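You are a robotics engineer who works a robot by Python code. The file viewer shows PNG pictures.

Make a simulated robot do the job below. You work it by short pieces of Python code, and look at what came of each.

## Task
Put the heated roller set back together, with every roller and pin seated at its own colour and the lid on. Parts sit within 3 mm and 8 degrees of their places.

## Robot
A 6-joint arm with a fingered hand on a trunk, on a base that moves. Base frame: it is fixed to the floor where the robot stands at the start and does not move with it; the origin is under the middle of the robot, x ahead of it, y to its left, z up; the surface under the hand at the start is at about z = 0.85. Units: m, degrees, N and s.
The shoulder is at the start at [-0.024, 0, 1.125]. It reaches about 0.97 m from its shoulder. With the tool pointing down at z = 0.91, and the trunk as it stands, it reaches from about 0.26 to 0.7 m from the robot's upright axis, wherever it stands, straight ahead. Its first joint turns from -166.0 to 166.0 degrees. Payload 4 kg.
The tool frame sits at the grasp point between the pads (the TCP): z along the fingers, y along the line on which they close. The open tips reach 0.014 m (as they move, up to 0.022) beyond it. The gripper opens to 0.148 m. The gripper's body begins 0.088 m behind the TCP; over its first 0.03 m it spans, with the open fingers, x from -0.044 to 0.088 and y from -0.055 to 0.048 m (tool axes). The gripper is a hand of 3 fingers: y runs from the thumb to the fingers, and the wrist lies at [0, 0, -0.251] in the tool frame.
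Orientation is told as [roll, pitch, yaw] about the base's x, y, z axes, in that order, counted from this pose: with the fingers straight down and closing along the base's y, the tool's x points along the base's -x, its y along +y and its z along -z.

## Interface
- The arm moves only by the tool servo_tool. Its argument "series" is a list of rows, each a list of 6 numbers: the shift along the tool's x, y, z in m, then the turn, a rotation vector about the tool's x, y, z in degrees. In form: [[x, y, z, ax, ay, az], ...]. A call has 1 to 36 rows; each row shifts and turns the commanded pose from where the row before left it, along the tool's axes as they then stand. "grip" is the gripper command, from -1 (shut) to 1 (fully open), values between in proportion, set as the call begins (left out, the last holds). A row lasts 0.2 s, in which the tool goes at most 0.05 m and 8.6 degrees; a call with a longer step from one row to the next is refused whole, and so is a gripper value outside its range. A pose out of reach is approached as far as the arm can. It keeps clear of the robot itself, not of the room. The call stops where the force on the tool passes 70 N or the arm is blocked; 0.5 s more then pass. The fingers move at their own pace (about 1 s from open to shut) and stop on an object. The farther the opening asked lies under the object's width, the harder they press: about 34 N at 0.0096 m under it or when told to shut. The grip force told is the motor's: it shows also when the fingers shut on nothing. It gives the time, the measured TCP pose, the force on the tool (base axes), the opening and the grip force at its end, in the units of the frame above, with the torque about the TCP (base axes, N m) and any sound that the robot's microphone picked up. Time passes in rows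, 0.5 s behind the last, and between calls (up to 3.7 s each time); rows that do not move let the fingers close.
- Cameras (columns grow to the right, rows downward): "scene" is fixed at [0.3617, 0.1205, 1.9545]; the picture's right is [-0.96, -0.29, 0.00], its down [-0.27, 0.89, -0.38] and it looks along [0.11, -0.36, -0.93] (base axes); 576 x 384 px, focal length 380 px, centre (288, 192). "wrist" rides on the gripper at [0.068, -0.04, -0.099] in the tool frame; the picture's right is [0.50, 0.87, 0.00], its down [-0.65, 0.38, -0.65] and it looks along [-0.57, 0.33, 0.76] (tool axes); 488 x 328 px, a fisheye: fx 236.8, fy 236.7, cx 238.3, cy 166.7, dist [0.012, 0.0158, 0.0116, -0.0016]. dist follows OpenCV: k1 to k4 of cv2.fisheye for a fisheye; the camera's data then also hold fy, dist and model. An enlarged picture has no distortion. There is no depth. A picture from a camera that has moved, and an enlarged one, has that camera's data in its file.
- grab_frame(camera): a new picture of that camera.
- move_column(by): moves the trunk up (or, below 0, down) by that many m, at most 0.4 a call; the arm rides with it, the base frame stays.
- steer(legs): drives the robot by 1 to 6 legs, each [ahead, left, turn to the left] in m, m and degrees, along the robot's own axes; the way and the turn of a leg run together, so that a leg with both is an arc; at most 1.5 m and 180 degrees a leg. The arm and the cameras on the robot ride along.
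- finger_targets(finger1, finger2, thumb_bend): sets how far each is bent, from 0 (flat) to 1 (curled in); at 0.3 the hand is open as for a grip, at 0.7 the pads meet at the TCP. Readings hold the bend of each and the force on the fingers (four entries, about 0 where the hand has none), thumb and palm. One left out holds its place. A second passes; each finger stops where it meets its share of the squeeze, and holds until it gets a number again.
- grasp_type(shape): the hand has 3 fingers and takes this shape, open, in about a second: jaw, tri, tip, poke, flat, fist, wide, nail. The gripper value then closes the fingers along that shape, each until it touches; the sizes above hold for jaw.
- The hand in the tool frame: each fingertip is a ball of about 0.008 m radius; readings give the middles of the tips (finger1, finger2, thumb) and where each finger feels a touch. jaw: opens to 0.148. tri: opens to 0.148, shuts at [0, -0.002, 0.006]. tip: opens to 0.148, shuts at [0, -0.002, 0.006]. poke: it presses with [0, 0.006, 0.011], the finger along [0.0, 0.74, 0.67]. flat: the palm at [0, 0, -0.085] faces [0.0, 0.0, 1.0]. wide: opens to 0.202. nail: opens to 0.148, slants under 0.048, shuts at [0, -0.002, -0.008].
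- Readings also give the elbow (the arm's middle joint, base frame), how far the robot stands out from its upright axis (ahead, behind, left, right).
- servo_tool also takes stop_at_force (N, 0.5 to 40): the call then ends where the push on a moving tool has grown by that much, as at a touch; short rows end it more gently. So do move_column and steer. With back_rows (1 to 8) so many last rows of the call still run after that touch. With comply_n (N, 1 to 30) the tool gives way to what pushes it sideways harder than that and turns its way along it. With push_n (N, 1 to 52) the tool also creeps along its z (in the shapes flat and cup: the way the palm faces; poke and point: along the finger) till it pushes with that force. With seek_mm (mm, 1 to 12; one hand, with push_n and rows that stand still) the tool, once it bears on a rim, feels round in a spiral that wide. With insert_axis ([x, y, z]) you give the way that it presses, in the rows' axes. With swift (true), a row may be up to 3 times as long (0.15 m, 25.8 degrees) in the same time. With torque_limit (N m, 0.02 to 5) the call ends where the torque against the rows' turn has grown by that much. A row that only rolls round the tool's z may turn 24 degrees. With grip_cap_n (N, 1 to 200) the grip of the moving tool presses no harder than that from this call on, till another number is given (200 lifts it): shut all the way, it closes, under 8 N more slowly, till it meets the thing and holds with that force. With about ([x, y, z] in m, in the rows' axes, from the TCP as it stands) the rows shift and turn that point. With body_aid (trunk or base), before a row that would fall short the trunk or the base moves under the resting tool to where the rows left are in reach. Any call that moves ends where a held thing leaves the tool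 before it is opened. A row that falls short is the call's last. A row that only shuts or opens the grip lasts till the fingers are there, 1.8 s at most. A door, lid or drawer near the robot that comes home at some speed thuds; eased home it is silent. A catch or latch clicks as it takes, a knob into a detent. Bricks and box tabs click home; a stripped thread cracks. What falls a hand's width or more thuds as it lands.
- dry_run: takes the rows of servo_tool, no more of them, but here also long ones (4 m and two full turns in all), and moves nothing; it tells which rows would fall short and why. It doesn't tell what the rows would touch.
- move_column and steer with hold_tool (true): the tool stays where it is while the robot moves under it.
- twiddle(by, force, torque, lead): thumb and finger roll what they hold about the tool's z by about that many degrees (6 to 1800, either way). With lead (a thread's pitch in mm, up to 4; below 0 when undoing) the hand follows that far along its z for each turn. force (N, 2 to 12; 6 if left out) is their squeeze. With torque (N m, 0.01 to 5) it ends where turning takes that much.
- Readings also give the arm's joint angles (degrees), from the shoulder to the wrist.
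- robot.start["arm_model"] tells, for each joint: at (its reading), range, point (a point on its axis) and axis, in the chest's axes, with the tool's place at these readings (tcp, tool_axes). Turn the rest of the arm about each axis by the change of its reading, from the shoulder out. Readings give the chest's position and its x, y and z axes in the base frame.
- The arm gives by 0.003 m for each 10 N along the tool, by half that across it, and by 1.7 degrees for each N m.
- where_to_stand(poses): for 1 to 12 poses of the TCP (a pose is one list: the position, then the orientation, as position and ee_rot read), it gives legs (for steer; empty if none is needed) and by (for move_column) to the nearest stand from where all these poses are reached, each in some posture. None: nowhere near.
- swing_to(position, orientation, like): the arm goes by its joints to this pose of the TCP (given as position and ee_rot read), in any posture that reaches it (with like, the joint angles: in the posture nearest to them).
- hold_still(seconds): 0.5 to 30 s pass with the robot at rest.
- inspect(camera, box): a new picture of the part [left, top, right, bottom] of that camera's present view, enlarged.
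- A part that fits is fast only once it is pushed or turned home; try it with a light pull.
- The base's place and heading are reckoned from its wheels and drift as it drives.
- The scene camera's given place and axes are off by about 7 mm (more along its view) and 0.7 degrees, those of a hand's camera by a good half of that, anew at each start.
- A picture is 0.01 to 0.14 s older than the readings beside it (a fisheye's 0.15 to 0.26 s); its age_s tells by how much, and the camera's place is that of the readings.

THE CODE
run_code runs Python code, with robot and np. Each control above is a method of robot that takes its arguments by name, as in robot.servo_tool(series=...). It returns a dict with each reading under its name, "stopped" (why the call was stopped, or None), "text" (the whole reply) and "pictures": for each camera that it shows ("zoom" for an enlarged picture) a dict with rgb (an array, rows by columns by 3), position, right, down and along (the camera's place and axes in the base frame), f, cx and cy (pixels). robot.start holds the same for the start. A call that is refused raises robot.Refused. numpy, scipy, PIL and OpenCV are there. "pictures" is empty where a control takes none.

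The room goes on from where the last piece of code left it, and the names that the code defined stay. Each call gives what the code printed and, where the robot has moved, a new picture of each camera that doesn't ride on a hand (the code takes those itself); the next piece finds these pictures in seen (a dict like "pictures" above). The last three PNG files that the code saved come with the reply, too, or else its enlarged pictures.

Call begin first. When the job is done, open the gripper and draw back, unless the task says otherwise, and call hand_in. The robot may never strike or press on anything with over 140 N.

Request:
begin()

```text
The code runs in /workdir/runs/start0.
time_s: 0.0
position: [0.1359, -0.3948, 1.07]
ee_rot: [0.1, 0.0, 0.0]
wrist_force: [0.5, 0.0, 0.2]
torque: [0.04, -0.01, -0.02]
finger_gap: 0.1481
grip_force: 0.0
shape: jaw
bend: [0.3, 0.3, 0.3]
finger forces: [0.0, 0.0, 0.0, 0.0, 0.0, 0.1]
fingertips: [[0.0712, 0.0415, 0.0063], [-0.0709, 0.0409, 0.0062], [-0.0001, -0.082, 0.006]]
joint angles: [71.4, 10.0, 0.0, 111.5, 8.7, 56.4, -166.1]
elbow: [0.0545, -0.099, 1.4805]
trunk travel left (down, up): [-0.275, 0.042]
robot x, y, heading: [-0.001, 0.0008, 0.1]
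stands out: [0.26, 0.278, 0.36, 0.486]
chest position: [-0.0538, -0.0006, 1.1289]
chest axes: [[0.9912, 0.0, -0.1322], [0.0, 1.0, 0.0], [0.1322, 0.0, 0.9912]]
at 0 s; pictures: scene
```

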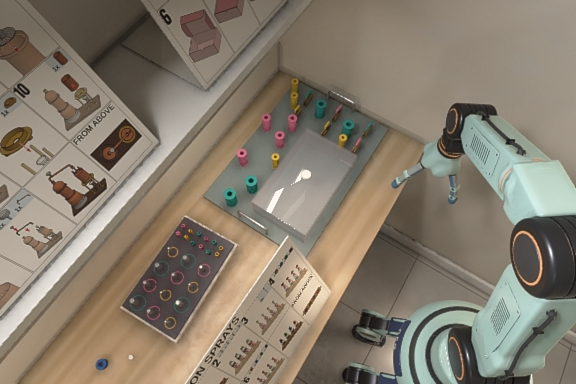

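```python
print(robot.start.keys())
print(robot.start['arm_model'])
from PIL import Image
def save(p,name): Image.fromarray(p['rgb']).save(name)
p=robot.start['pictures']['scene']
print({k:v for k,v in p.items() if k!='rgb'})
a=robot.inspect(camera='scene',box=[200,60,400,260]); save(a['pictures']['zoom'],'a.png'); print(a['text'], a['pictures']['zoom']['rgb'].shape)
b=robot.inspect(camera='scene',box=[110,205,250,350]); save(b['pictures']['zoom'],'b.png')
c=robot.grab_frame(camera='wrist'); save(c['pictures']['wrist'],'c.png')
print({k:v for k,v in c['pictures']['wrist'].items() if k!='rgb'})
```

```text
dict_keys(['stopped', 'text', 'time_s', 'position', 'ee_rot', 'wrist_force', 'torque', 'finger_gap', 'grip_force', 'shape', 'bend', 'finger forces', 'fingertips', 'joint angles', 'elbow', 'trunk travel left (down, up)', 'robot x, y, heading', 'stands out', 'chest position', 'chest axes', 'pictures', 'arm_model'])
{'at': [71.4, 9.97, 0.0, 111.52, 8.68, 56.38, -166.09], 'range': [[-164.0, 164.0], [-84.0, 118.0], [0.0, 0.0], [2.0, 147.0], [-164.0, 164.0], [-115.0, 115.0], [-172.0, 172.0]], 'point': [[0.03, 0.0, -0.1675], [0.03, 0.0, 0.0], [0.0362, -0.0184, 0.1106], [0.0626, -0.0969, 0.3622], [0.099, -0.2051, 0.3368], [0.163, -0.3951, 0.2141], [0.1722, -0.3951, 0.1447]], 'axis': [[0.0, 0.0, -1.0], [0.9478, 0.319, 0.0], [0.0, 0.0, 0.0], [0.9478, 0.319, 0.0], [0.272, -0.8083, -0.5222], [0.962, 0.2406, 0.1288], [0.1327, 0.0, -0.9912]], 'slides': [False, False, False, False, False, False, False], 'tcp': [0.1962, -0.3951, -0.0344], 'tool_axes': [[-0.9912, -0.0002, -0.1327], [-0.0002, 1.0, 0.0], [0.1327, 0.0, -0.9912]]}
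{'position': array([0.3617, 0.1205, 1.9545]), 'right': array([-0.9561, -0.2929,  0.    ]), 'down': array([-0.2712,  0.8851, -0.3783]), 'along': array([ 0.1108, -0.3617, -0.9257]), 'f': 380.3, 'cx': 288.0, 'cy': 192.0, 'age_s': 0.036}
1.92 times; it has an f, cx and cy of its own (384, 576, 3)
{'position': array([ 0.0675, -0.4343,  1.1685]), 'right': array([-5.003e-01,  8.658e-01, -3.000e-04]), 'down': array([0.6546, 0.3785, 0.6543]), 'along': array([ 0.5667,  0.3271, -0.7562]), 'f': 236.8, 'cx': 238.3, 'cy': 166.7, 'fy': 236.7, 'dist': array([ 0.012 ,  0.0158,  0.0116, -0.0016]), 'model': 'fisheye', 'age_s': 0.177}
at 0 s; pictures: a.png, b.png, c.png
```

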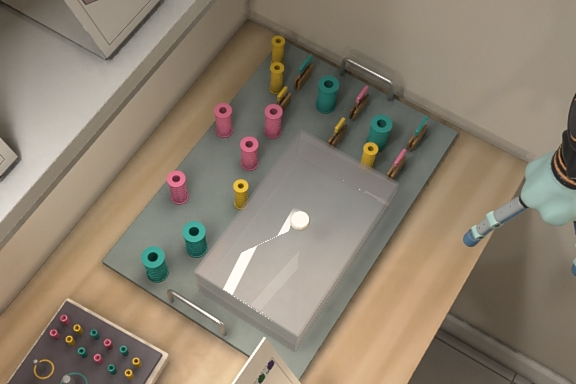

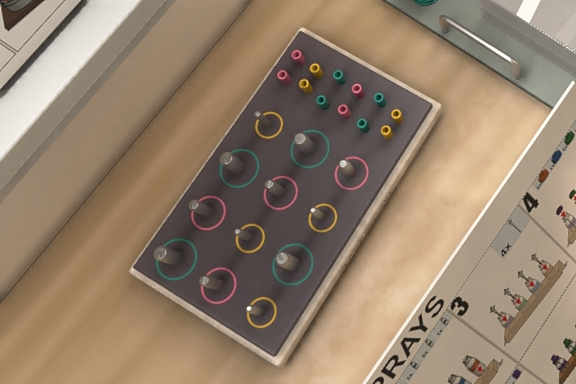

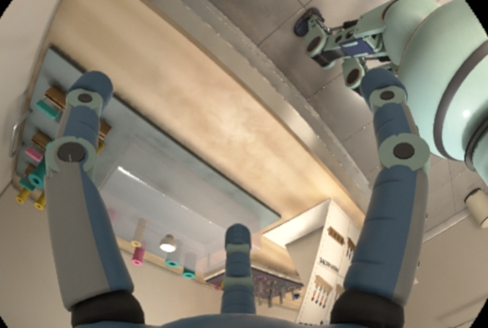

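```python
def zoom(cam,box,name):
    a=robot.inspect(camera=cam,box=box); save(a['pictures']['zoom'],name); return a['pictures']['zoom']
z1=zoom('scene',[270,70,390,160],'a.png')
z2=zoom('scene',[210,105,320,215],'b.png')
z3=zoom('scene',[160,208,250,268],'c.png')
print({k:v for k,v in z1.items() if k!='rgb'})
```

```text
{'position': array([0.3617, 0.1205, 1.9545]), 'right': array([-0.9561, -0.2929,  0.    ]), 'down': array([-0.2712,  0.8851, -0.3783]), 'along': array([ 0.1108, -0.3617, -0.9257]), 'f': 1622.7, 'cx': 108.8, 'cy': 520.5, 'age_s': 0.036}
at 0 s; pictures: a.png, b.png, c.png
```

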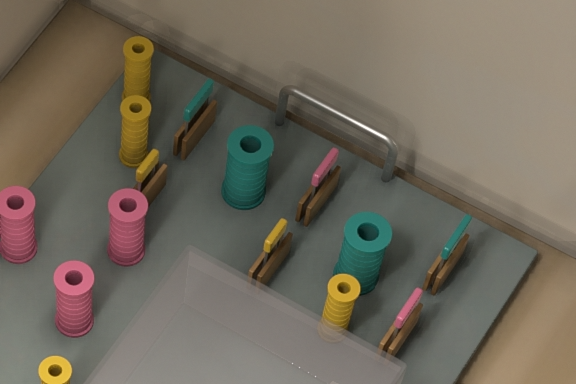

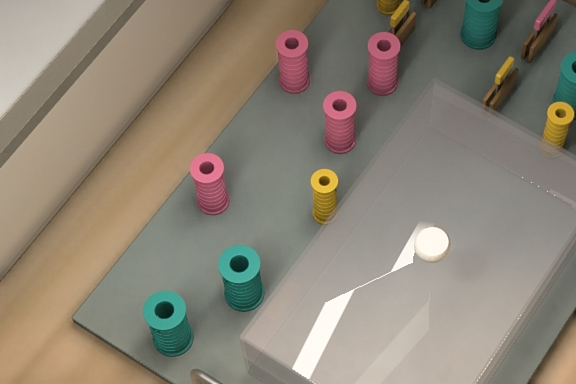

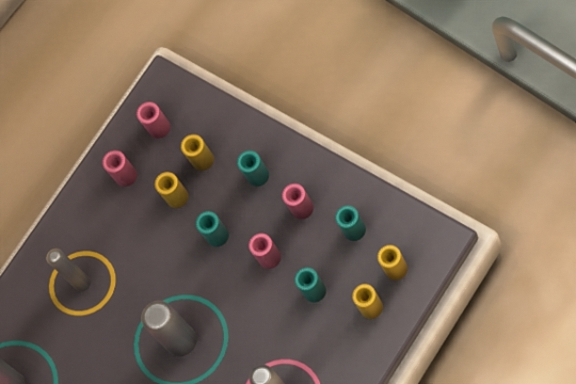

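```python
import cv2
np.set_printoptions(precision=4,suppress=True,linewidth=160)
def ray(p,u,v):
    if p.get('model')=='fisheye':
        K=np.array([[p['f'],0,p['cx']],[0,p['fy'],p['cy']],[0,0,1]])
        xd=(u-p['cx'])/p['f']; yd=(v-p['cy'])/p['fy']; td=np.hypot(xd,yd); t=td
        k=p['dist']
        for i in range(20):
            t=td/(1+k[0]*t**2+k[1]*t**4+k[2]*t**6+k[3]*t**8)
        s=np.sin(t)/max(td,1e-9)
        d=xd*s*p['right']+yd*s*p['down']+np.cos(t)*p['along']
    else:
        d=(u-p['cx'])/p['f']*p['right']+(v-p['cy'])/p['f']*p['down']+p['along']
    return d/np.linalg.norm(d)
def hit(p,u,v,z):
    d=ray(p,u,v); return p['position']+d*(z-p['position'][2])/d[2]
def proj(p,X):
    X=np.asarray(X,float); d=X-p['position']
    x=d@p['right'];y=d@p['down'];z=d@p['along']
    if p.get('model')=='fisheye':
        r=np.hypot(x,y); t=np.arctan2(r,z); k=p['dist']
        td=t*(1+k[0]*t**2+k[1]*t**4+k[2]*t**6+k[3]*t**8)
        return np.stack([p['cx']+p['f']*td*x/r,p['cy']+p['fy']*td*y/r],-1)
    return np.stack([p['cx']+p['f']*x/z,p['cy']+p['f']*y/z],-1)
S=robot.start['pictures']['scene']
for n,(u,v,z) in dict(tray1=(203,197,.855),tray2=(291,77,.855),tray3=(389,126,.855),base1=(186,216,.88),base2=(238,245,.88),base3=(175,342,.88),base4=(122,308,.88),knob=(306,174,.95),tablecorner=(424,146,.85),tableedge=(296,380,.85),wallc=(279,70,.85),wall2=(20,365,.85),card1=(288,237,.85),card2=(332,290,.85),blue=(101,364,.85),white=(130,357,.85)).items():
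    print(n,hit(S,u,v,z))
z1=zoom('scene',[180,220,360,384],'a.png')
z2=zoom('scene',[60,0,400,230],'b.png')
z3=zoom('scene',[60,290,200,384],'c.png')
```

```text
tray1 [ 0.7408 -0.2157  0.855 ]
tray2 [ 0.6128 -0.7355  0.855 ]
tray3 [ 0.2389 -0.6377  0.855 ]
base1 [ 0.7579 -0.1367  0.88  ]
base2 [ 0.5799 -0.099   0.88  ]
base3 [0.6495 0.1949 0.88  ]
base4 [0.8214 0.1578 0.88  ]
knob [ 0.4484 -0.3414  0.95  ]
tablecorner [ 0.1128 -0.5994  0.85  ]
tableedge [0.3186 0.1897 0.85  ]
wallc [ 0.6644 -0.7566  0.85  ]
wall2 [1.0269 0.3694 0.85  ]
card1 [ 0.4513 -0.172   0.85  ]
card2 [ 0.2865 -0.0603  0.85  ]
blue [0.8232 0.3044 0.85  ]
white [0.7573 0.2664 0.85  ]
at 0 s; pictures: a.png, b.png, c.png
```

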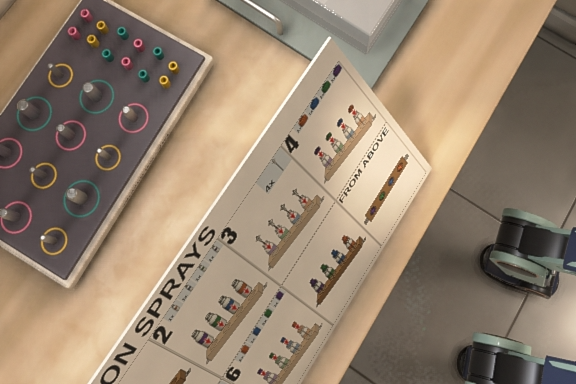

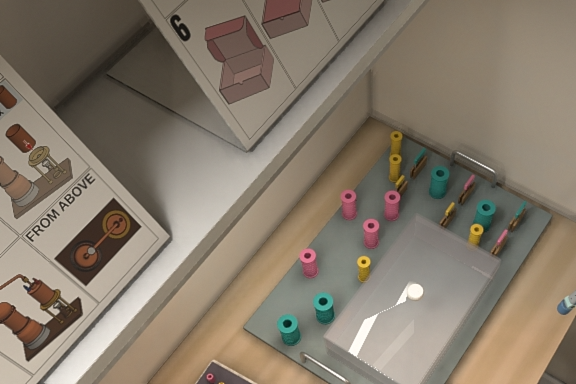

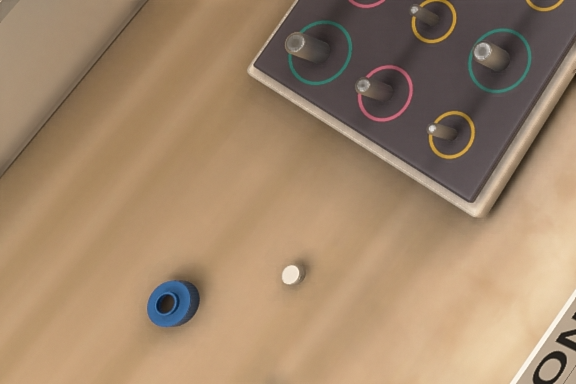

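```python
from scipy.spatial.transform import Rotation as Rot
import time, pickle
R0=np.diag([-1.,1,-1])
def Rof(e): return Rot.from_euler('xyz',e,degrees=True).as_matrix()@R0
def eof(R): return Rot.from_matrix(R@R0.T).as_euler('xyz',degrees=True)
last=robot.start
def pose(r=None):
    r=r or last
    return np.array(r['position'],float),Rof(r['ee_rot'])
def rows_to(P,R,P0=None,Rs=None,step=0.03,ang=7.0,nmin=1):
    if P0 is None: P0,Rs=pose()
    P=np.array(P,float)
    rv=Rot.from_matrix(Rs.T@R).as_rotvec()
    n=max(nmin,int(np.ceil(np.linalg.norm(P-P0)/step)),int(np.ceil(np.degrees(np.linalg.norm(rv))/ang)))
    rows=[];Rc=Rs.copy()
    for i in range(n):
        rows.append(list(Rc.T@(P-P0)/n)+list(np.degrees(rv)/n))
        Rc=Rc@Rot.from_rotvec(rv/n).as_matrix()
    return [[float(x) for x in r] for r in rows]
def brief(r):
    return {k:r.get(k) for k in ['stopped','position','ee_rot','wrist_force','finger_gap','grip_force','joint angles']}
for P in ([0.75,0.15,0.95],[0.6,-0.65,0.95],[0.45,-0.34,1.0]):
    print(robot.where_to_stand(poses=[P+[0,0,-15]])['text'])
print(robot.where_to_stand(poses=[[0.78,0.13,0.95,0,0,-15],[0.6,-0.65,0.95,0,0,-15],[0.33,-0.55,0.95,0,0,-15]])['text'])
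print(robot.dry_run(series=rows_to([0.45,-0.34,1.15],Rof([0,0,0]),step=0.1))['text'])
```

```text
legs: None
by: None
legs: None
by: None
legs: []
by: 0.0
legs: None
by: None
every row is in reach
fingertips at the last pose, as now bent (base frame): [[0.379, -0.299, 1.143], [0.521, -0.299, 1.143], [0.45, -0.422, 1.144]]
at 0 s; pictures: scene
```

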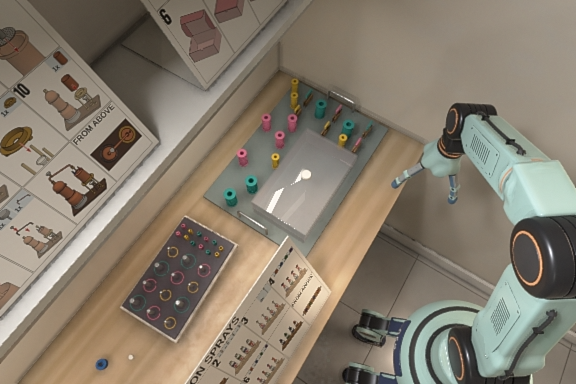

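```python
def dry(P,e):
    try:
        return robot.dry_run(series=rows_to(P,Rof(e),step=0.1,ang=20))
    except robot.Refused as ex: return {'text':str(ex)}
for P in ([0.75,0.15,0.95],[0.7,0.0,0.95],[0.65,0,0.95],[0.6,-0.65,0.95]):
    for e in ([0,0,0],[0,0,90],[0,-10,0]):
        print(P,e,dry(P,e)['text']);print()
for P in ([0.75,0.15,0.95],[0.7,0,0.95],[0.72,0,0.95],[0.8,0,0.95],[0.9,0,0.95],[0.0,0.8,0.95],[-0.3,0.8,0.95]):
    for yaw in (-90,0,90,180):
        print(P,yaw,robot.where_to_stand(poses=[P+[0,0,yaw]])['text'].replace('\n',' '))
```

```text
[0.75, 0.15, 0.95] [0, 0, 0] would fall short: row 9 (row 9: the arm is stretched; short by 0.082 m and 0.0 degrees; no clear posture reaches the last pose from here; it does with the base 0.2 m ahead and 0.0 to the left; it does with the tool turned by [0.0, -30.0, 0.0] degrees about the base axes; with body_aid the robot looks for a place from which the rows are in reach)
fingertips at the last pose, as now bent (base frame): [[0.679, 0.19, 0.943], [0.821, 0.191, 0.943], [0.75, 0.067, 0.943]]

[0.75, 0.15, 0.95] [0, 0, 90] would fall short: row 9 (row 9: the arm is stretched; short by 0.082 m and 9.0 degrees; no clear posture reaches the last pose from here; it does with the base 0.2 m ahead and 0.0 to the left; it does with the tool turned by [0.0, -30.0, 0.0] degrees about the base axes; with body_aid the robot looks for a place from which the rows are in reach)
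fingertips at the last pose, as now bent (base frame): [[0.709, 0.079, 0.943], [0.709, 0.221, 0.943], [0.832, 0.15, 0.943]]

[0.75, 0.15, 0.95] [0, -10, 0] would fall short: row 9 (row 9: the arm is stretched; short by 0.029 m and 0.0 degrees; no clear posture reaches the last pose from here; it does with the base 0.1 m ahead and 0.0 to the left; it does with the tool turned by [21.0, -21.0, 4.0] degrees about the base axes; with body_aid the robot looks for a place from which the rows are in reach)
fingertips at the last pose, as now bent (base frame): [[0.681, 0.19, 0.931], [0.821, 0.19, 0.955], [0.751, 0.067, 0.943]]

[0.7, 0.0, 0.95] [0, 0, 0] would fall short: row 7 (row 7: the arm is stretched; short by 0.008 m and 0.0 degrees; no clear posture reaches the last pose from here; it does with the base 0.1 m ahead and 0.0 to the left; it does with the tool turned by [0.0, -15.0, 0.0] degrees about the base axes; with body_aid the robot looks for a place from which the rows are in reach)
fingertips at the last pose, as now bent (base frame): [[0.629, 0.041, 0.943], [0.771, 0.041, 0.943], [0.7, -0.082, 0.943]]

[0.7, 0.0, 0.95] [0, 0, 90] would fall short: row 7 (row 7: joint 6 at its end (1 is at the shoulder); short by 0.073 m and 10.0 degrees; no clear posture reaches the last pose from here; it does with the base 0.071 m ahead and 0.071 to the left; it does with the tool turned by [-21.0, -21.0, 0.0] degrees about the base axes; with body_aid the robot looks for a place from which the rows are in reach)
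fingertips at the last pose, as now bent (base frame): [[0.659, -0.071, 0.943], [0.659, 0.071, 0.943], [0.782, 0.0, 0.943]]

[0.7, 0.0, 0.95] [0, -10, 0] every row is in reach
fingertips at the last pose, as now bent (base frame): [[0.631, 0.041, 0.931], [0.771, 0.041, 0.956], [0.701, -0.082, 0.943]]

[0.65, 0, 0.95] [0, 0, 0] every row is in reach
fingertips at the last pose, as now bent (base frame): [[0.579, 0.041, 0.943], [0.721, 0.041, 0.943], [0.65, -0.082, 0.943]]

[0.65, 0, 0.95] [0, 0, 90] would fall short: row 7 (row 7: joint 6 at its end (1 is at the shoulder); short by 0.081 m and 11.0 degrees; no clear posture reaches the last pose from here; it does with the base 0.071 m ahead and 0.071 to the left; it does with the tool turned by [-11.0, -11.0, 0.0] degrees about the base axes; with body_aid the robot looks for a place from which the rows are in reach)
fingertips at the last pose, as now bent (base frame): [[0.609, -0.071, 0.943], [0.609, 0.071, 0.943], [0.732, 0.0, 0.943]]

[0.65, 0, 0.95] [0, -10, 0] every row is in reach
fingertips at the last pose, as now bent (base frame): [[0.581, 0.041, 0.931], [0.721, 0.041, 0.955], [0.651, -0.082, 0.943]]

[0.6, -0.65, 0.95] [0, 0, 0] would fall short: row 4, 5, 6 (row 4: the arm is stretched; short by 0.023 m and 0.0 degrees; no clear posture reaches the last pose from here; it does with the base 0.212 m ahead and -0.212 to the left; with body_aid the robot looks for a place from which the rows are in reach)
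fingertips at the last pose, as now bent (base frame): [[0.529, -0.609, 0.944], [0.671, -0.609, 0.944], [0.6, -0.732, 0.944]]

[0.6, -0.65, 0.95] [0, 0, 90] would fall short: row 2, 3, 4, 5, 6 (row 2: joint 6 at its end (1 is at the shoulder); short by 0.077 m and 14.0 degrees; no clear posture reaches the last pose from here; it does with the base 0.212 m ahead and -0.212 to the left; with body_aid the robot looks for a place from which the rows are in reach)
fingertips at the last pose, as now bent (base frame): [[0.559, -0.721, 0.944], [0.559, -0.579, 0.944], [0.682, -0.65, 0.944]]

[0.6, -0.65, 0.95] [0, -10, 0] would fall short: row 5, 6 (row 5: the arm is stretched; short by 0.091 m and 2.0 degrees; no clear posture reaches the last pose from here; it does with the base 0.212 m ahead and -0.212 to the left; with body_aid the robot looks for a place from which the rows are in reach)
fingertips at the last pose, as now bent (base frame): [[0.531, -0.61, 0.932], [0.671, -0.609, 0.957], [0.601, -0.732, 0.944]]

[0.75, 0.15, 0.95] -90 legs: None by: None
[0.75, 0.15, 0.95] 0 legs: None by: None
[0.75, 0.15, 0.95] 90 legs: None by: None
[0.75, 0.15, 0.95] 180 legs: None by: None
[0.7, 0, 0.95] -90 legs: [[0.075, 0.3, 0.0], [0.0, 0.0, 90.0]] by: 0.0
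[0.7, 0, 0.95] 0 legs: [[0.075, 0.3, 0.0], [0.0, 0.0, 90.0]] by: 0.0
[0.7, 0, 0.95] 90 legs: [[0.075, 0.3, 0.0], [0.0, 0.0, 90.0]] by: 0.0
[0.7, 0, 0.95] 180 legs: [[0.075, 0.3, 0.0], [0.0, 0.0, 90.0]] by: 0.0
[0.72, 0, 0.95] -90 legs: None by: None
[0.72, 0, 0.95] 0 legs: None by: None
[0.72, 0, 0.95] 90 legs: None by: None
[0.72, 0, 0.95] 180 legs: None by: None
[0.8, 0, 0.95] -90 legs: None by: None
[0.8, 0, 0.95] 0 legs: None by: None
[0.8, 0, 0.95] 90 legs: None by: None
[0.8, 0, 0.95] 180 legs: None by: None
[0.9, 0, 0.95] -90 legs: None by: None
[0.9, 0, 0.95] 0 legs: None by: None
[0.9, 0, 0.95] 90 legs: None by: None
[0.9, 0, 0.95] 180 legs: None by: None
[0.0, 0.8, 0.95] -90 legs: [[-0.075, 0.3, 0.0]] by: 0.0
[0.0, 0.8, 0.95] 0 legs: [[-0.075, 0.3, 0.0]] by: 0.0
[0.0, 0.8, 0.95] 90 legs: [[-0.075, 0.3, 0.0]] by: 0.0
[0.0, 0.8, 0.95] 180 legs: [[-0.15, 0.3, 0.0]] by: 0.0
[-0.3, 0.8, 0.95] -90 legs: [[0.0, 0.3, 0.0]] by: 0.0
[-0.3, 0.8, 0.95] 0 legs: [[0.0, 0.3, 0.0]] by: 0.0
[-0.3, 0.8, 0.95] 90 legs: [[0.0, 0.3, 0.0]] by: 0.0
[-0.3, 0.8, 0.95] 180 legs: [[0.0, 0.3, 0.0]] by: 0.0
at 0 s; pictures: scene
```

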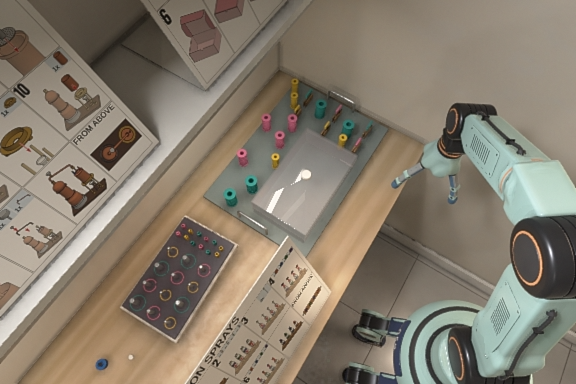

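```python
W=robot.grab_frame(camera='wrist')['pictures']['wrist']
z1=zoom('wrist',[130,0,400,200],'a.png')
z2=zoom('wrist',[200,150,420,328],'b.png')
z3=zoom('scene',[320,230,576,384],'c.png')
th=np.radians(-14.6); U=np.array([np.cos(th),np.sin(th),0]); V=np.array([-np.sin(th),np.cos(th),0])
def uv(X): return np.array([X@U,X@V,X[2]])
for px in [(215,40),(237,40),(255,42),(275,100),(300,105),(310,100)]:
    print(px,uv(hit(W,*px,0.85)),uv(hit(W,*px,0.0)))
print(uv(hit(S,358,325,0.08)),uv(hit(S,345,373,0.08)))
```

```text
(215, 40) [ 0.2372 -0.3844  0.85  ] [ 0.4038 -0.334   0.    ]
(237, 40) [ 0.2175 -0.3637  0.85  ] [ 0.3314 -0.2581  0.    ]
(255, 42) [ 0.2028 -0.3453  0.85  ] [ 0.2775 -0.1904  0.    ]
(275, 100) [ 0.2409 -0.2625  0.85  ] [0.4173 0.1133 0.    ]
(300, 105) [ 0.2184 -0.23    0.85  ] [0.3347 0.2325 0.    ]
(310, 100) [ 0.2017 -0.2262  0.85  ] [0.2736 0.2465 0.    ]
[ 0.0926 -0.0456  0.08  ] [0.0479 0.1644 0.08  ]
at 0 s; pictures: a.png, b.png, c.png
```

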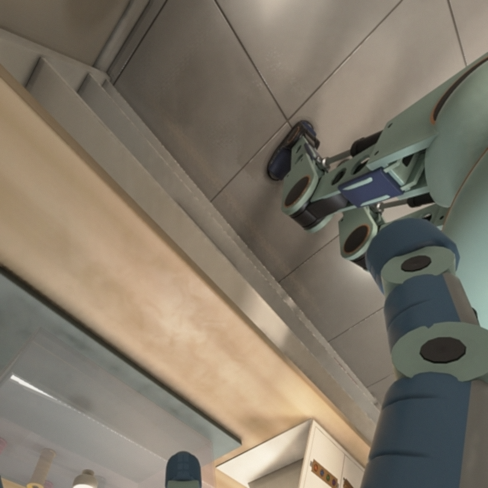

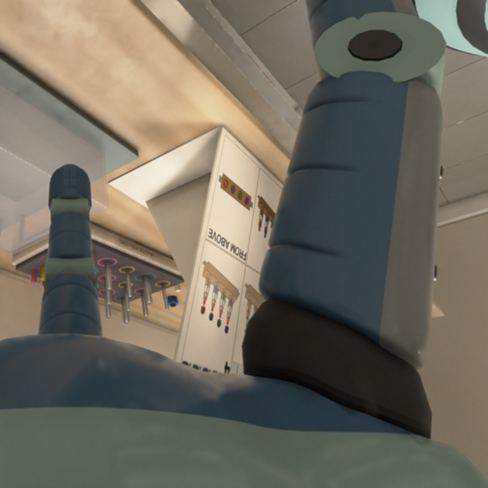

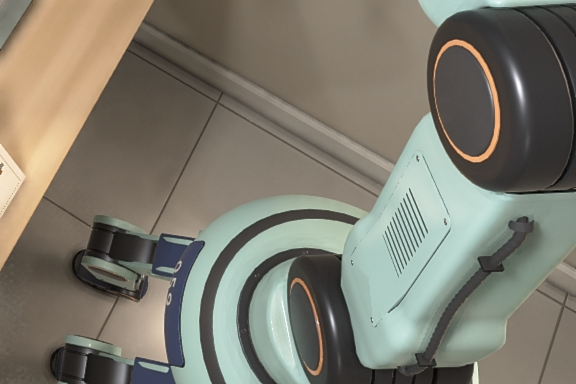

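```python
img=cv2.resize(S['rgb'],None,fx=2,fy=2,interpolation=cv2.INTER_CUBIC).copy()
def mark(img,p,X,s=2,c=(255,0,0),t=None):
    q=(proj(p,X)+0.5)*s-0.5
    cv2.circle(img,(int(round(q[0])),int(round(q[1]))),3,c,-1)
    if t: cv2.putText(img,t,(int(q[0])+4,int(q[1])),0,0.45,c,1)
for z in (0,0.3,0.6,0.9,1.125): mark(img,S,[0,0,z],t=str(z))
for z in (0,0.3,0.6,0.85): mark(img,S,[0.26,0,z],c=(0,0,255),t=str(z))
mark(img,S,robot.start['elbow'],t='elbow'); mark(img,S,robot.start['position'],t='tcp')
Image.fromarray(img).save('a.png')
z1=zoom('wrist',[260,0,488,200],'b.png')
print(robot.where_to_stand(poses=[[0.45,-0.9,0.95,0,0,0]])['text'])
for P in ([0.6,-0.4],[0.62,-0.4],[0.58,-0.45],[0.55,-0.5],[0.65,-0.3],[0.7,0.2],[0.75,0.3],[0.8,0.4]):
    print(P,uv(np.array(P+[0.95])),robot.where_to_stand(poses=[P+[0.95,0,0,-15]])['text'].replace('\n',' '))
```

```text
legs: None
by: None
[0.6, -0.4] [ 0.6815 -0.2358  0.95  ] legs: None by: None
[0.62, -0.4] [ 0.7008 -0.2308  0.95  ] legs: None by: None
[0.58, -0.45] [ 0.6747 -0.2893  0.95  ] legs: None by: None
[0.55, -0.5] [ 0.6583 -0.3452  0.95  ] legs: [[-0.075, -0.225, 0.0], [0.0, 0.0, 90.0]] by: 0.0
[0.65, -0.3] [ 0.7046 -0.1265  0.95  ] legs: None by: None
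[0.7, 0.2] [0.627 0.37  0.95 ] legs: [[0.075, 0.3, 0.0]] by: 0.0
[0.75, 0.3] [0.6502 0.4794 0.95  ] legs: [[0.15, 0.525, 0.0]] by: 0.0
[0.8, 0.4] [0.6733 0.5887 0.95  ] legs: [[0.15, 0.525, 0.0], [0.0, 0.0, 30.0]] by: 0.0
at 0 s; pictures: scene, a.png, b.png
```

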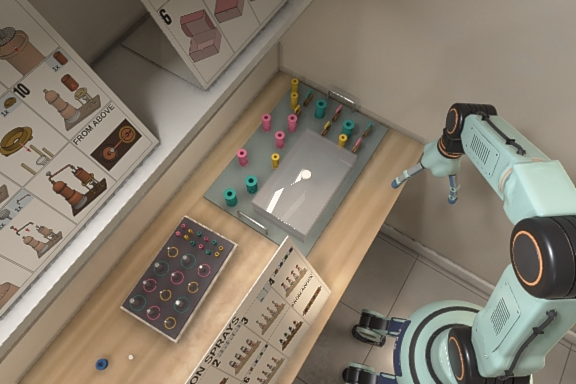

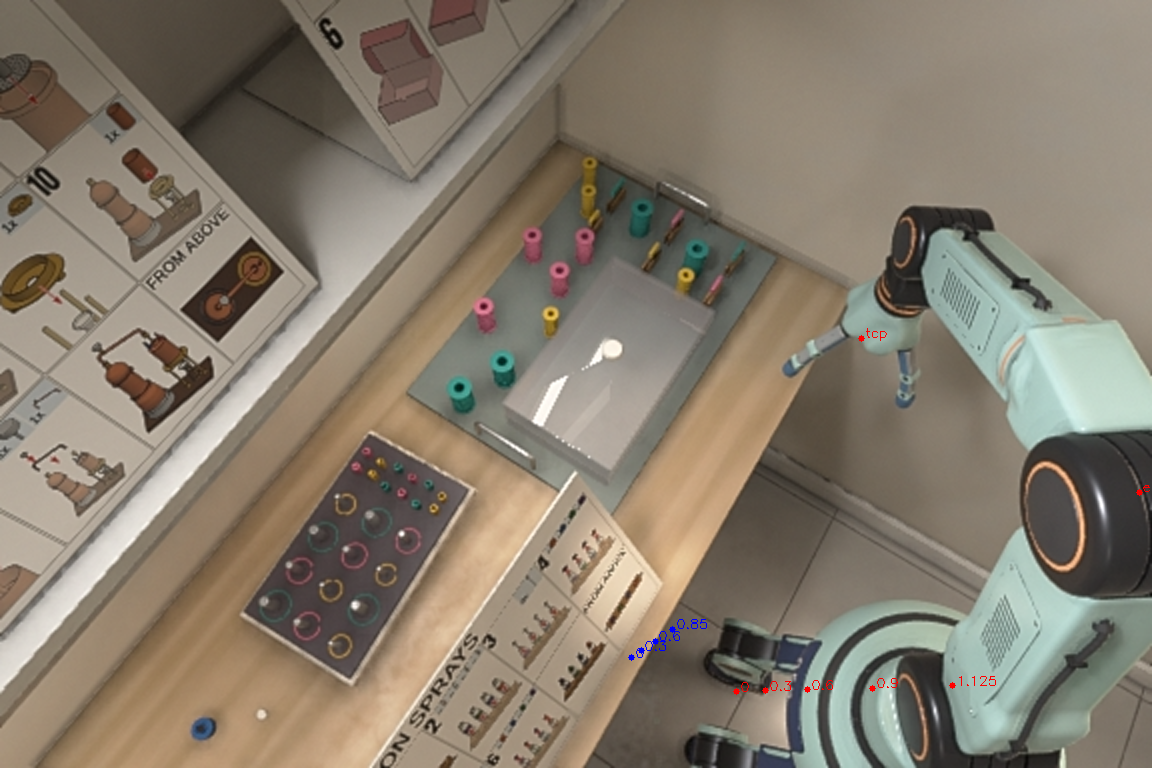

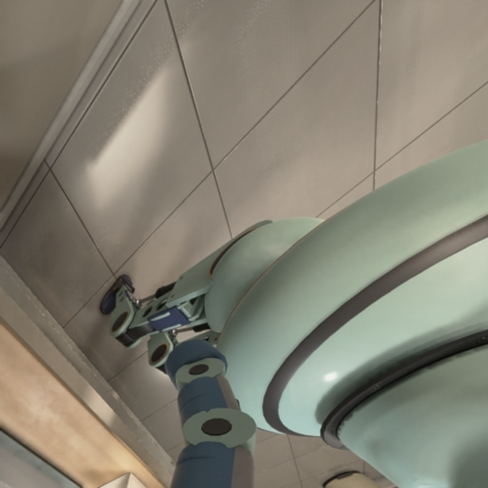

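```python
for px in [(160,164),(160,176),(280,42),(279,70)]:
    print(px,[uv(hit(S,*px,z)) for z in (0.85,1.0,1.1,1.2,1.3)])
def servo(rows,**k):
    global last
    last=robot.servo_tool(series=rows,**k); return last
def go(P,e=None,step=0.03,ang=7.0,R=None,**k):
    if R is None: R=Rof(e) if e is not None else pose()[1]
    rows=rows_to(P,R,step=step,ang=ang)
    while rows:
        r=servo(rows[:36],**k); rows=rows[36:]
        if r['stopped']: print('STOPPED',r['stopped']); break
    return r
def wrist(name=None):
    p=robot.grab_frame(camera='wrist')['pictures']['wrist']
    if name: Image.fromarray(cv2.resize(p['rgb'],None,fx=2,fy=2,interpolation=cv2.INTER_CUBIC)).save(name)
    return p
r=go([0.2,-0.36,1.15],[0,0,-30]); print(r['text']); print(r['pictures'].keys())
W1=wrist('a.png')
r=go([0.36,-0.3,1.18],[0,0,-90]); print(brief(r))
W2=wrist('b.png')
```

```text
(160, 164) [array([ 0.9602, -0.0427,  0.85  ]), array([ 0.8732, -0.0087,  1.    ]), array([0.8152, 0.014 , 1.1   ]), array([0.7572, 0.0367, 1.2   ]), array([0.6992, 0.0594, 1.3   ])]
(160, 176) [array([ 0.9332, -0.0092,  0.85  ]), array([0.8499, 0.0203, 1.    ]), array([0.7943, 0.0399, 1.1   ]), array([0.7388, 0.0596, 1.2   ]), array([0.6832, 0.0792, 1.3   ])]
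(280, 42) [array([ 0.8997, -0.6769,  0.85  ]), array([ 0.821 , -0.5567,  1.    ]), array([ 0.7684, -0.4766,  1.1   ]), array([ 0.7159, -0.3965,  1.2   ]), array([ 0.6634, -0.3164,  1.3   ])]
(279, 70) [array([ 0.8336, -0.5647,  0.85  ]), array([ 0.7638, -0.4598,  1.    ]), array([ 0.7173, -0.3898,  1.1   ]), array([ 0.6708, -0.3199,  1.2   ]), array([ 0.6242, -0.2499,  1.3   ])]
time_s: 1.5
position: [0.2021, -0.3598, 1.1491]
ee_rot: [-0.2, 0.0, -30.0]
wrist_force: [0.2, 0.2, 0.1]
torque: [-0.01, -0.03, 0.02]
finger_gap: 0.1481
grip_force: 0.0
shape: jaw
bend: [0.3, 0.3, 0.3]
finger forces: [0.1, 0.0, 0.0, 0.0, 0.1, 0.1]
fingertips: [[0.0712, 0.0415, 0.0063], [-0.0709, 0.0409, 0.0062], [-0.0001, -0.082, 0.006]]
joint angles: [62.3, 4.2, 0.0, 103.4, 7.1, 69.0, -124.7]
elbow: [0.0508, -0.0572, 1.4863]
joints allow a turn about the tool's z of: [290.0, -40.0]
trunk travel left (down, up): [-0.275, 0.042]
robot x, y, heading: [-0.001, 0.0008, 0.1]
stands out: [0.293, 0.278, 0.36, 0.443]
chest position: [-0.0537, -0.0006, 1.1289]
chest axes: [[0.9912, 0.0, -0.1322], [0.0, 1.0, 0.0], [0.1322, 0.0, 0.9912]]
dict_keys([])
{'stopped': None, 'position': [0.3574, -0.3015, 1.1836], 'ee_rot': [0.1, -0.1, -90.0], 'wrist_force': [0.0, -0.3, -0.1], 'finger_gap': 0.1481, 'grip_force': 0.1, 'joint angles': [41.7, 10.2, 0.0, 87.0, 5.2, 77.0, -42.6]}
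at 4 s; pictures: scene, a.png, b.png
```

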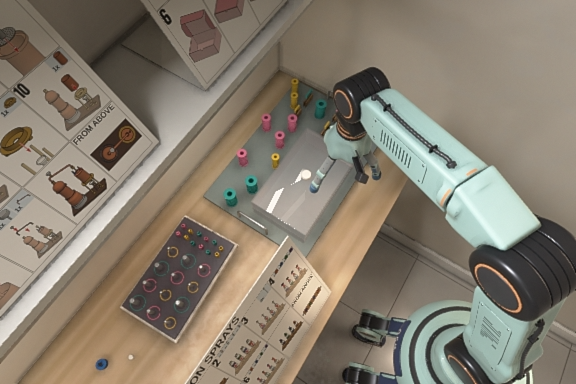

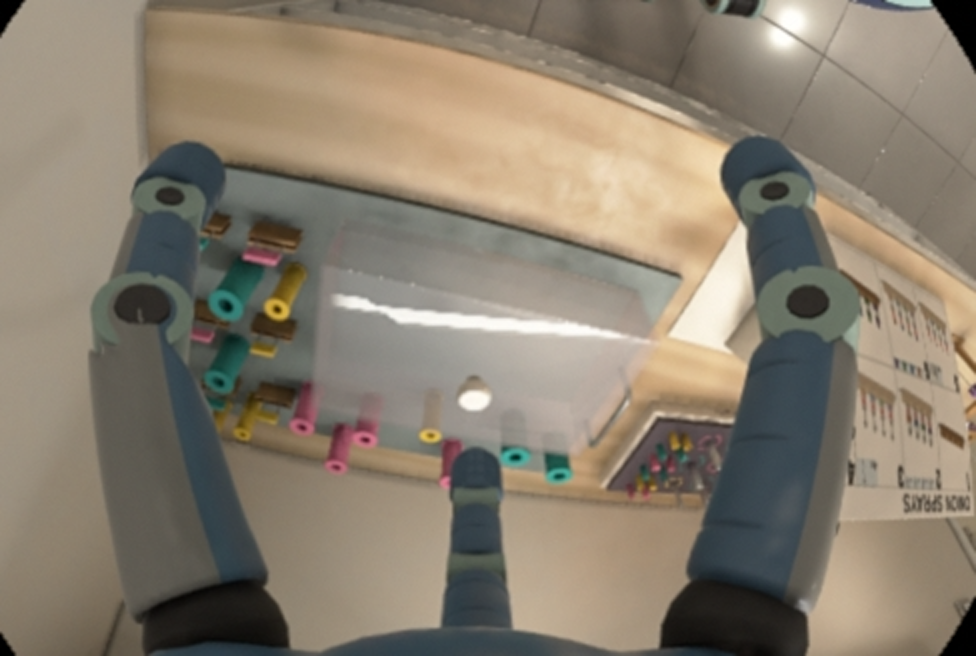

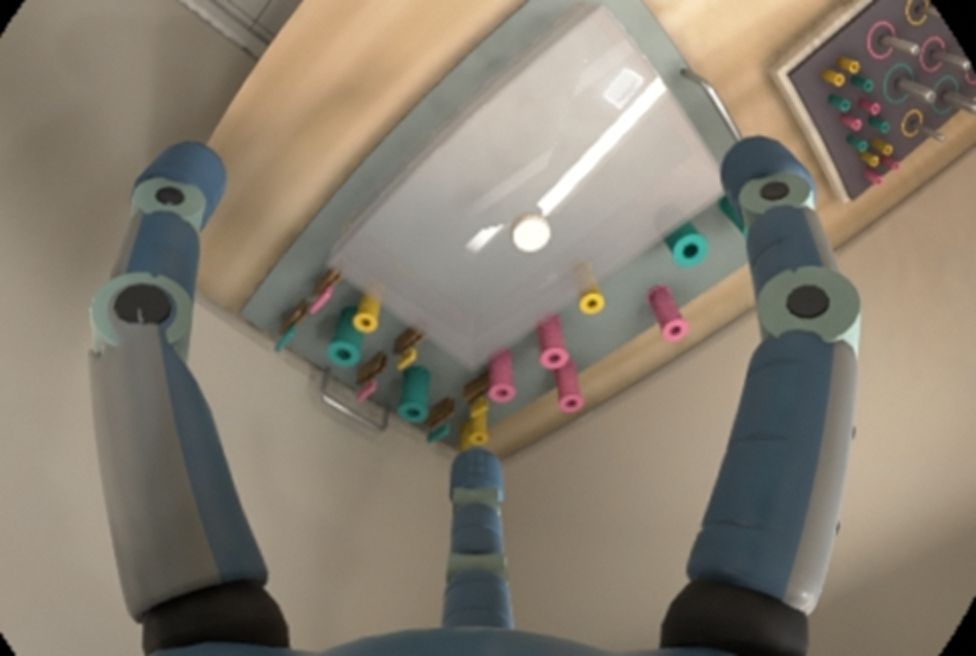

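```python
r=go([0.42,-0.28,1.22],[0,0,-45]); 
R=Rot.from_rotvec(-V*np.radians(35)).as_matrix()@Rof([0,0,-45])
r=go([0.50,-0.28,1.25],R=R); print(brief(r))
W3=wrist('a.png')
r=go([0.50,-0.28,1.12],R=R); print(brief(r))
W4=wrist('b.png')
```

```text
{'stopped': None, 'position': [0.5006, -0.2809, 1.2488], 'ee_rot': [19.8, -29.8, -50.4], 'wrist_force': [-0.7, -0.9, -0.3], 'finger_gap': 0.1481, 'grip_force': 0.1, 'joint angles': [35.9, 4.6, 0.0, 90.8, 21.9, 46.5, -89.8]}
{'stopped': None, 'position': [0.4976, -0.2818, 1.121], 'ee_rot': [19.5, -29.7, -50.2], 'wrist_force': [-0.1, -0.9, 0.3], 'finger_gap': 0.1481, 'grip_force': 0.0, 'joint angles': [34.6, 9.8, 0.0, 105.4, 32.0, 28.5, -102.4]}
at 9 s; pictures: scene, a.png, b.png
```

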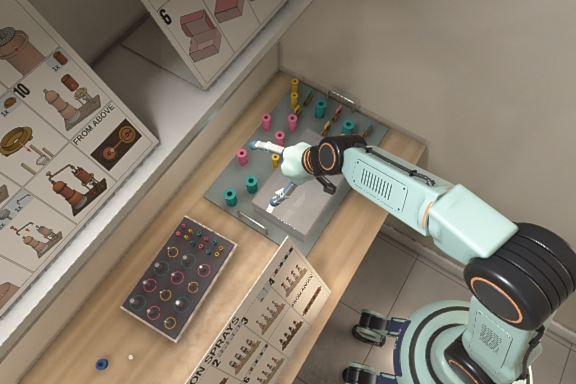

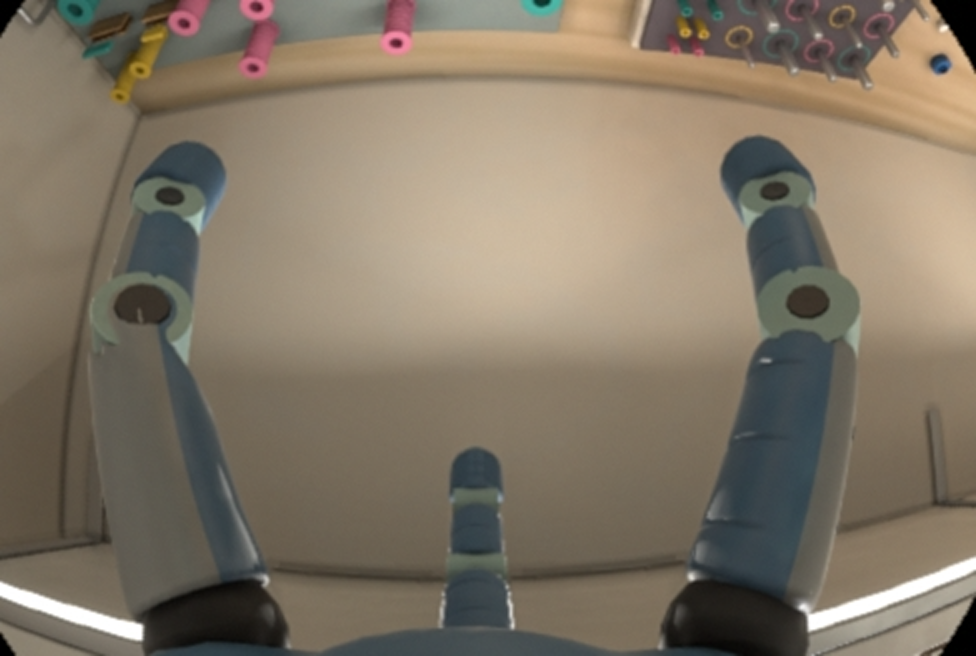

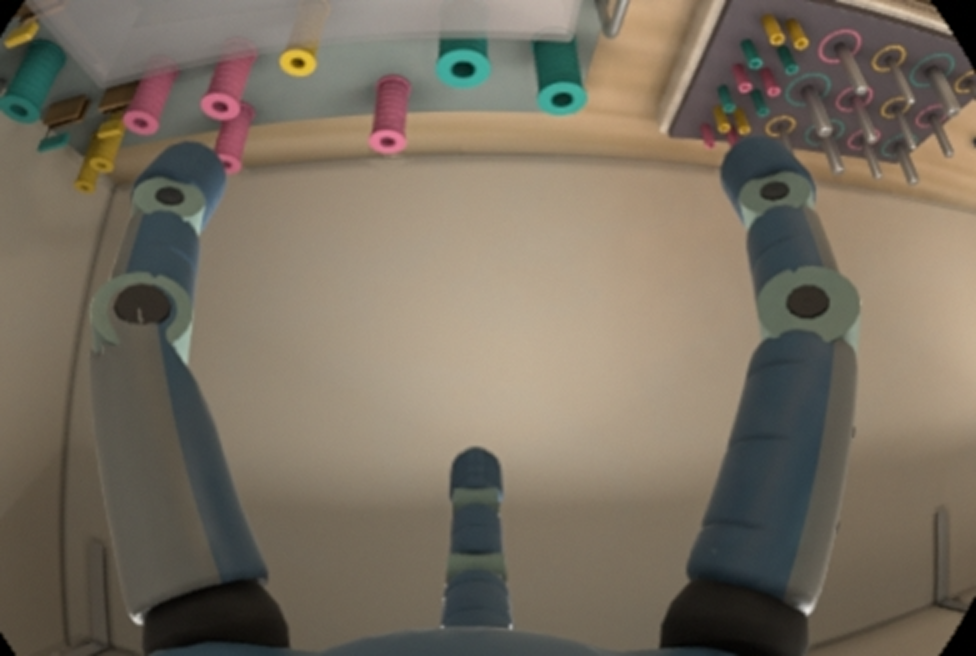

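```python
def hitp(p,u,v,n,d):
    r=ray(p,u,v); return p['position']+r*(d-p['position']@n)/(r@n)
print('wallbase',uv(hit(W3,250,38,.85)),uv(hit(W4,250,77,.85)),uv(hit(W3,70,55,.85)))
for px in [(270,287),(160,286),(470,251),(466,202),(50,270)]:
    print(px,uv(hitp(W3,*px,U,0.83)))
print(uv(hitp(W4,470,302,U,0.83)),uv(hitp(W4,470,255,U,0.83)))
for z in (1.35,1.4,1.45):
    print(z,uv(hit(S,160,176,z)),uv(hit(S,280,42,z)),uv(hit(W3,30,318,z)),uv(hit(W3,30,305,z)))
# look back at the robot
r=go([0.42,-0.28,1.2],[0,0,-90])
r=go([0.40,-0.25,1.2],[0,0,-225]); print(brief(r))
W5=wrist('a.png')
```

```text
wallbase [ 0.8661 -0.1179  0.85  ] [ 0.8551 -0.1228  0.85  ] [ 0.8524 -0.6225  0.85  ]
(270, 287) [ 0.83   -0.0962  1.3917]
(160, 286) [ 0.83   -0.2841  1.3953]
(470, 251) [0.83   0.3794 1.3861]
(466, 202) [0.83   0.3788 1.2722]
(50, 270) [ 0.83   -0.5364  1.4006]
[0.83   0.3812 1.3771] [0.83   0.3796 1.2654]
1.35 [0.6554 0.089  1.35  ] [ 0.6371 -0.2764  1.35  ] [ 0.5421 -0.274   1.35  ] [ 0.5588 -0.2923  1.35  ]
1.4 [0.6277 0.0988 1.4   ] [ 0.6109 -0.2363  1.4   ] [ 0.6246 -0.3698  1.4   ] [ 0.6538 -0.4018  1.4   ]
1.45 [0.5999 0.1087 1.45  ] [ 0.5846 -0.1963  1.45  ] [ 0.7072 -0.4657  1.45  ] [ 0.7488 -0.5113  1.45  ]
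{'stopped': None, 'position': [0.3994, -0.2487, 1.2002], 'ee_rot': [-0.1, -0.1, 134.9], 'wrist_force': [0.0, -0.1, -0.1], 'finger_gap': 0.1481, 'grip_force': 0.1, 'joint angles': [33.5, 10.5, 0.0, 82.8, 4.3, 80.4, 101.1]}
at 15 s; pictures: scene, a.png
```

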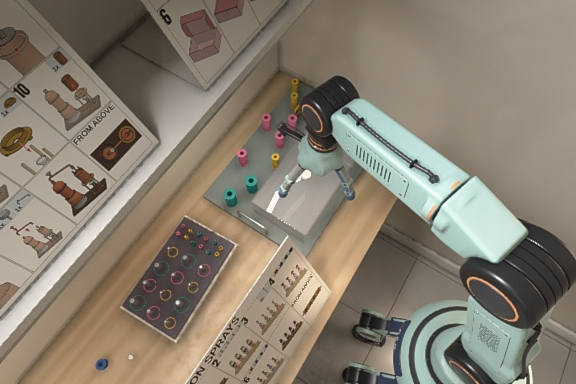

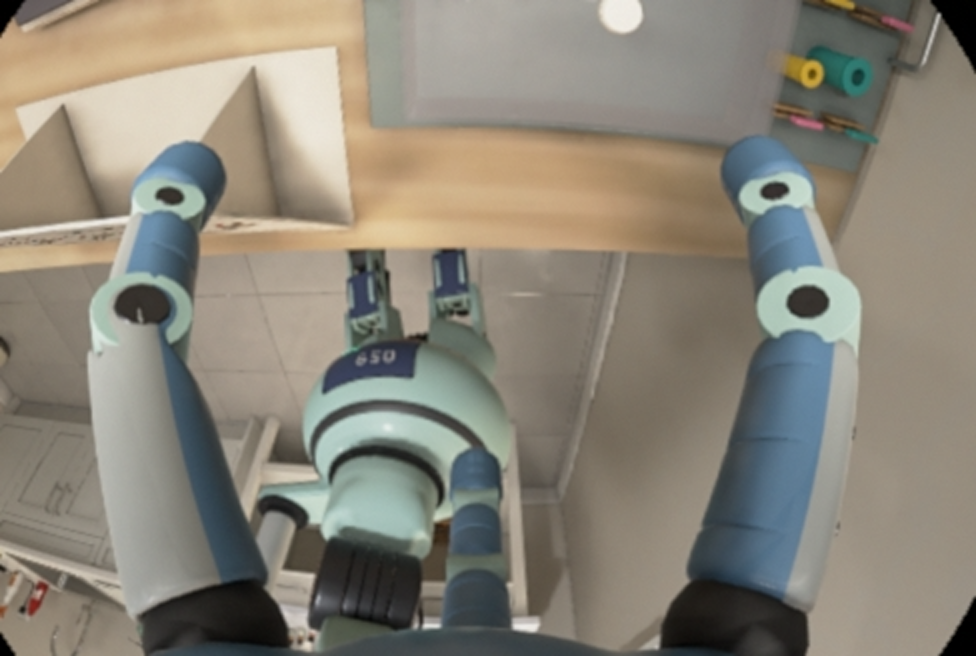

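```python
R=Rot.from_rotvec(V*np.radians(40)).as_matrix()@Rof([0,0,-225])
print(robot.dry_run(series=rows_to([0.30,-0.22,1.2],R))['text'])
r=go([0.30,-0.22,1.2],R=R); print(r['text'])
W6=wrist('a.png')
```

```text
every row is in reach
fingertips at the last pose, as now bent (base frame): [[0.309, -0.297, 1.169], [0.236, -0.204, 1.248], [0.345, -0.159, 1.169]]
time_s: 17.1
position: [0.3001, -0.2207, 1.2002]
ee_rot: [23.0, -33.9, 127.8]
wrist_force: [0.2, 0.3, 0.8]
torque: [0.0, 0.01, -0.01]
finger_gap: 0.1481
grip_force: 0.1
shape: jaw
bend: [0.3, 0.3, 0.3]
finger forces: [0.1, 0.1, 0.1, 0.0, 0.0, 0.1]
fingertips: [[0.0712, 0.0415, 0.0063], [-0.0709, 0.0409, 0.0062], [-0.0001, -0.082, 0.006]]
joint angles: [30.7, 20.3, 0.0, 77.6, -7.7, 113.9, 102.6]
elbow: [0.162, -0.0831, 1.4431]
joints allow a turn about the tool's z of: [70.0, -270.0]
trunk travel left (down, up): [-0.275, 0.042]
robot x, y, heading: [-0.001, 0.0008, 0.1]
stands out: [0.523, 0.278, 0.36, 0.32]
chest position: [-0.0536, -0.0006, 1.1289]
chest axes: [[0.9912, 0.0, -0.1323], [0.0, 1.0, 0.0], [0.1323, 0.0, 0.9912]]
at 17 s; pictures: scene, a.png
```

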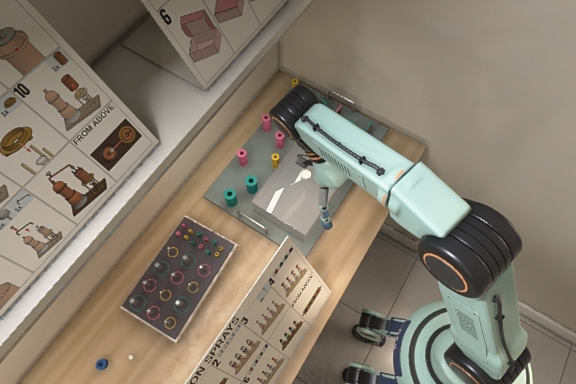

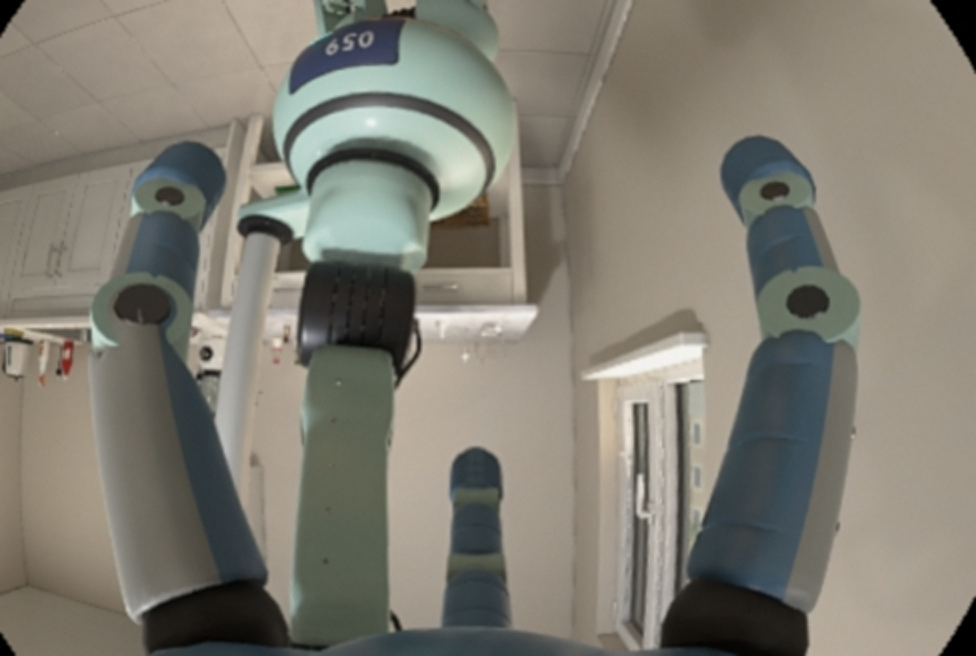

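```python
def tri(obs):
    A=np.zeros((3,3));b=np.zeros(3)
    for p,(u,v) in obs:
        d=ray(p,u,v);M=np.eye(3)-np.outer(d,d);A+=M;b+=M@p['position']
    X=np.linalg.solve(A,b)
    return X,[np.round(proj(p,X)-np.array(q),1) for p,q in obs]
# plate '650' centre
print(tri([(W5,(188,178)),(W6,(175,21))]))
print('mast foot',tri([(W5,(141,252)),(W6,(132,114))]))
Y=np.array([0,1.,0])
for px in [(215,350),(225,320),(222,390),(100,305),(112,320),(148,350)]:
    print(px,hitp(z1,*px,Y,-0.05),hitp(z1,*px,Y,0.0))
print('edge',[uv(hit(W5,*px,0.85)) for px in [(200,124),(300,126),(370,129)]],[uv(hit(W1,*px,0.85)) for px in [(150,13),(300,50)]])
print('card',uv(hit(W5,176,112,.85)),uv(hit(W5,168,24,.85)), uv(hit(W5,10,54,.85)))
print('cardtop', tri([(S,(288,237)),(W1,(421,259))]))
r=go([0.40,-0.25,1.2],[0,0,-225]); r=go([0.40,-0.25,1.2],[0,0,-110]);r=go([0.40,-0.2,1.2],[0,0,-10]); print(brief(r))
W7=wrist('a.png')
```

```text
(array([ 0.1239, -0.0473,  0.8851]), [array([0.6, 0.7]), array([-0.9, -0.8])])
mast foot (array([0.0067, 0.1265, 1.0142]), [array([1.3, 0.8]), array([-1.6, -0.7])])
(215, 350) [ 0.0054 -0.05    0.7046] [-0.0027  0.      0.6442]
(225, 320) [-0.049 -0.05   0.655] [-0.0642  0.      0.5882]
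(222, 390) [ 0.0552 -0.05    0.8035] [0.0536 0.     0.756 ]
(100, 305) [ 0.0613 -0.05   -0.3269] [ 0.0604  0.     -0.5215]
(112, 320) [ 0.081  -0.05    0.0229] [ 0.0827  0.     -0.1262]
(148, 350) [ 0.0814 -0.05    0.4841] [0.0832 0.     0.395 ]
edge [array([ 0.2651, -0.053 ,  0.85  ]), array([ 0.2601, -0.2761,  0.85  ]), array([ 0.2595, -0.4577,  0.85  ])] [array([ 0.2622, -0.4508,  0.85  ]), array([ 0.2658, -0.1962,  0.85  ])]
card [ 0.2973 -0.003   0.85  ] [ 0.485 -0.011  0.85 ] [0.4986 0.4061 0.85  ]
cardtop (array([ 0.4192, -0.0883,  1.1332]), [array([2.8, 4.8]), array([-6. ,  5.1])])
{'stopped': None, 'position': [0.4012, -0.1999, 1.2016], 'ee_rot': [-0.2, -0.2, -9.5], 'wrist_force': [-0.8, 0.7, 0.5], 'finger_gap': 0.1481, 'grip_force': 0.1, 'joint angles': [27.8, 6.4, 0.0, 87.9, 3.4, 78.7, -108.7]}
at 26 s; pictures: scene, a.png
```

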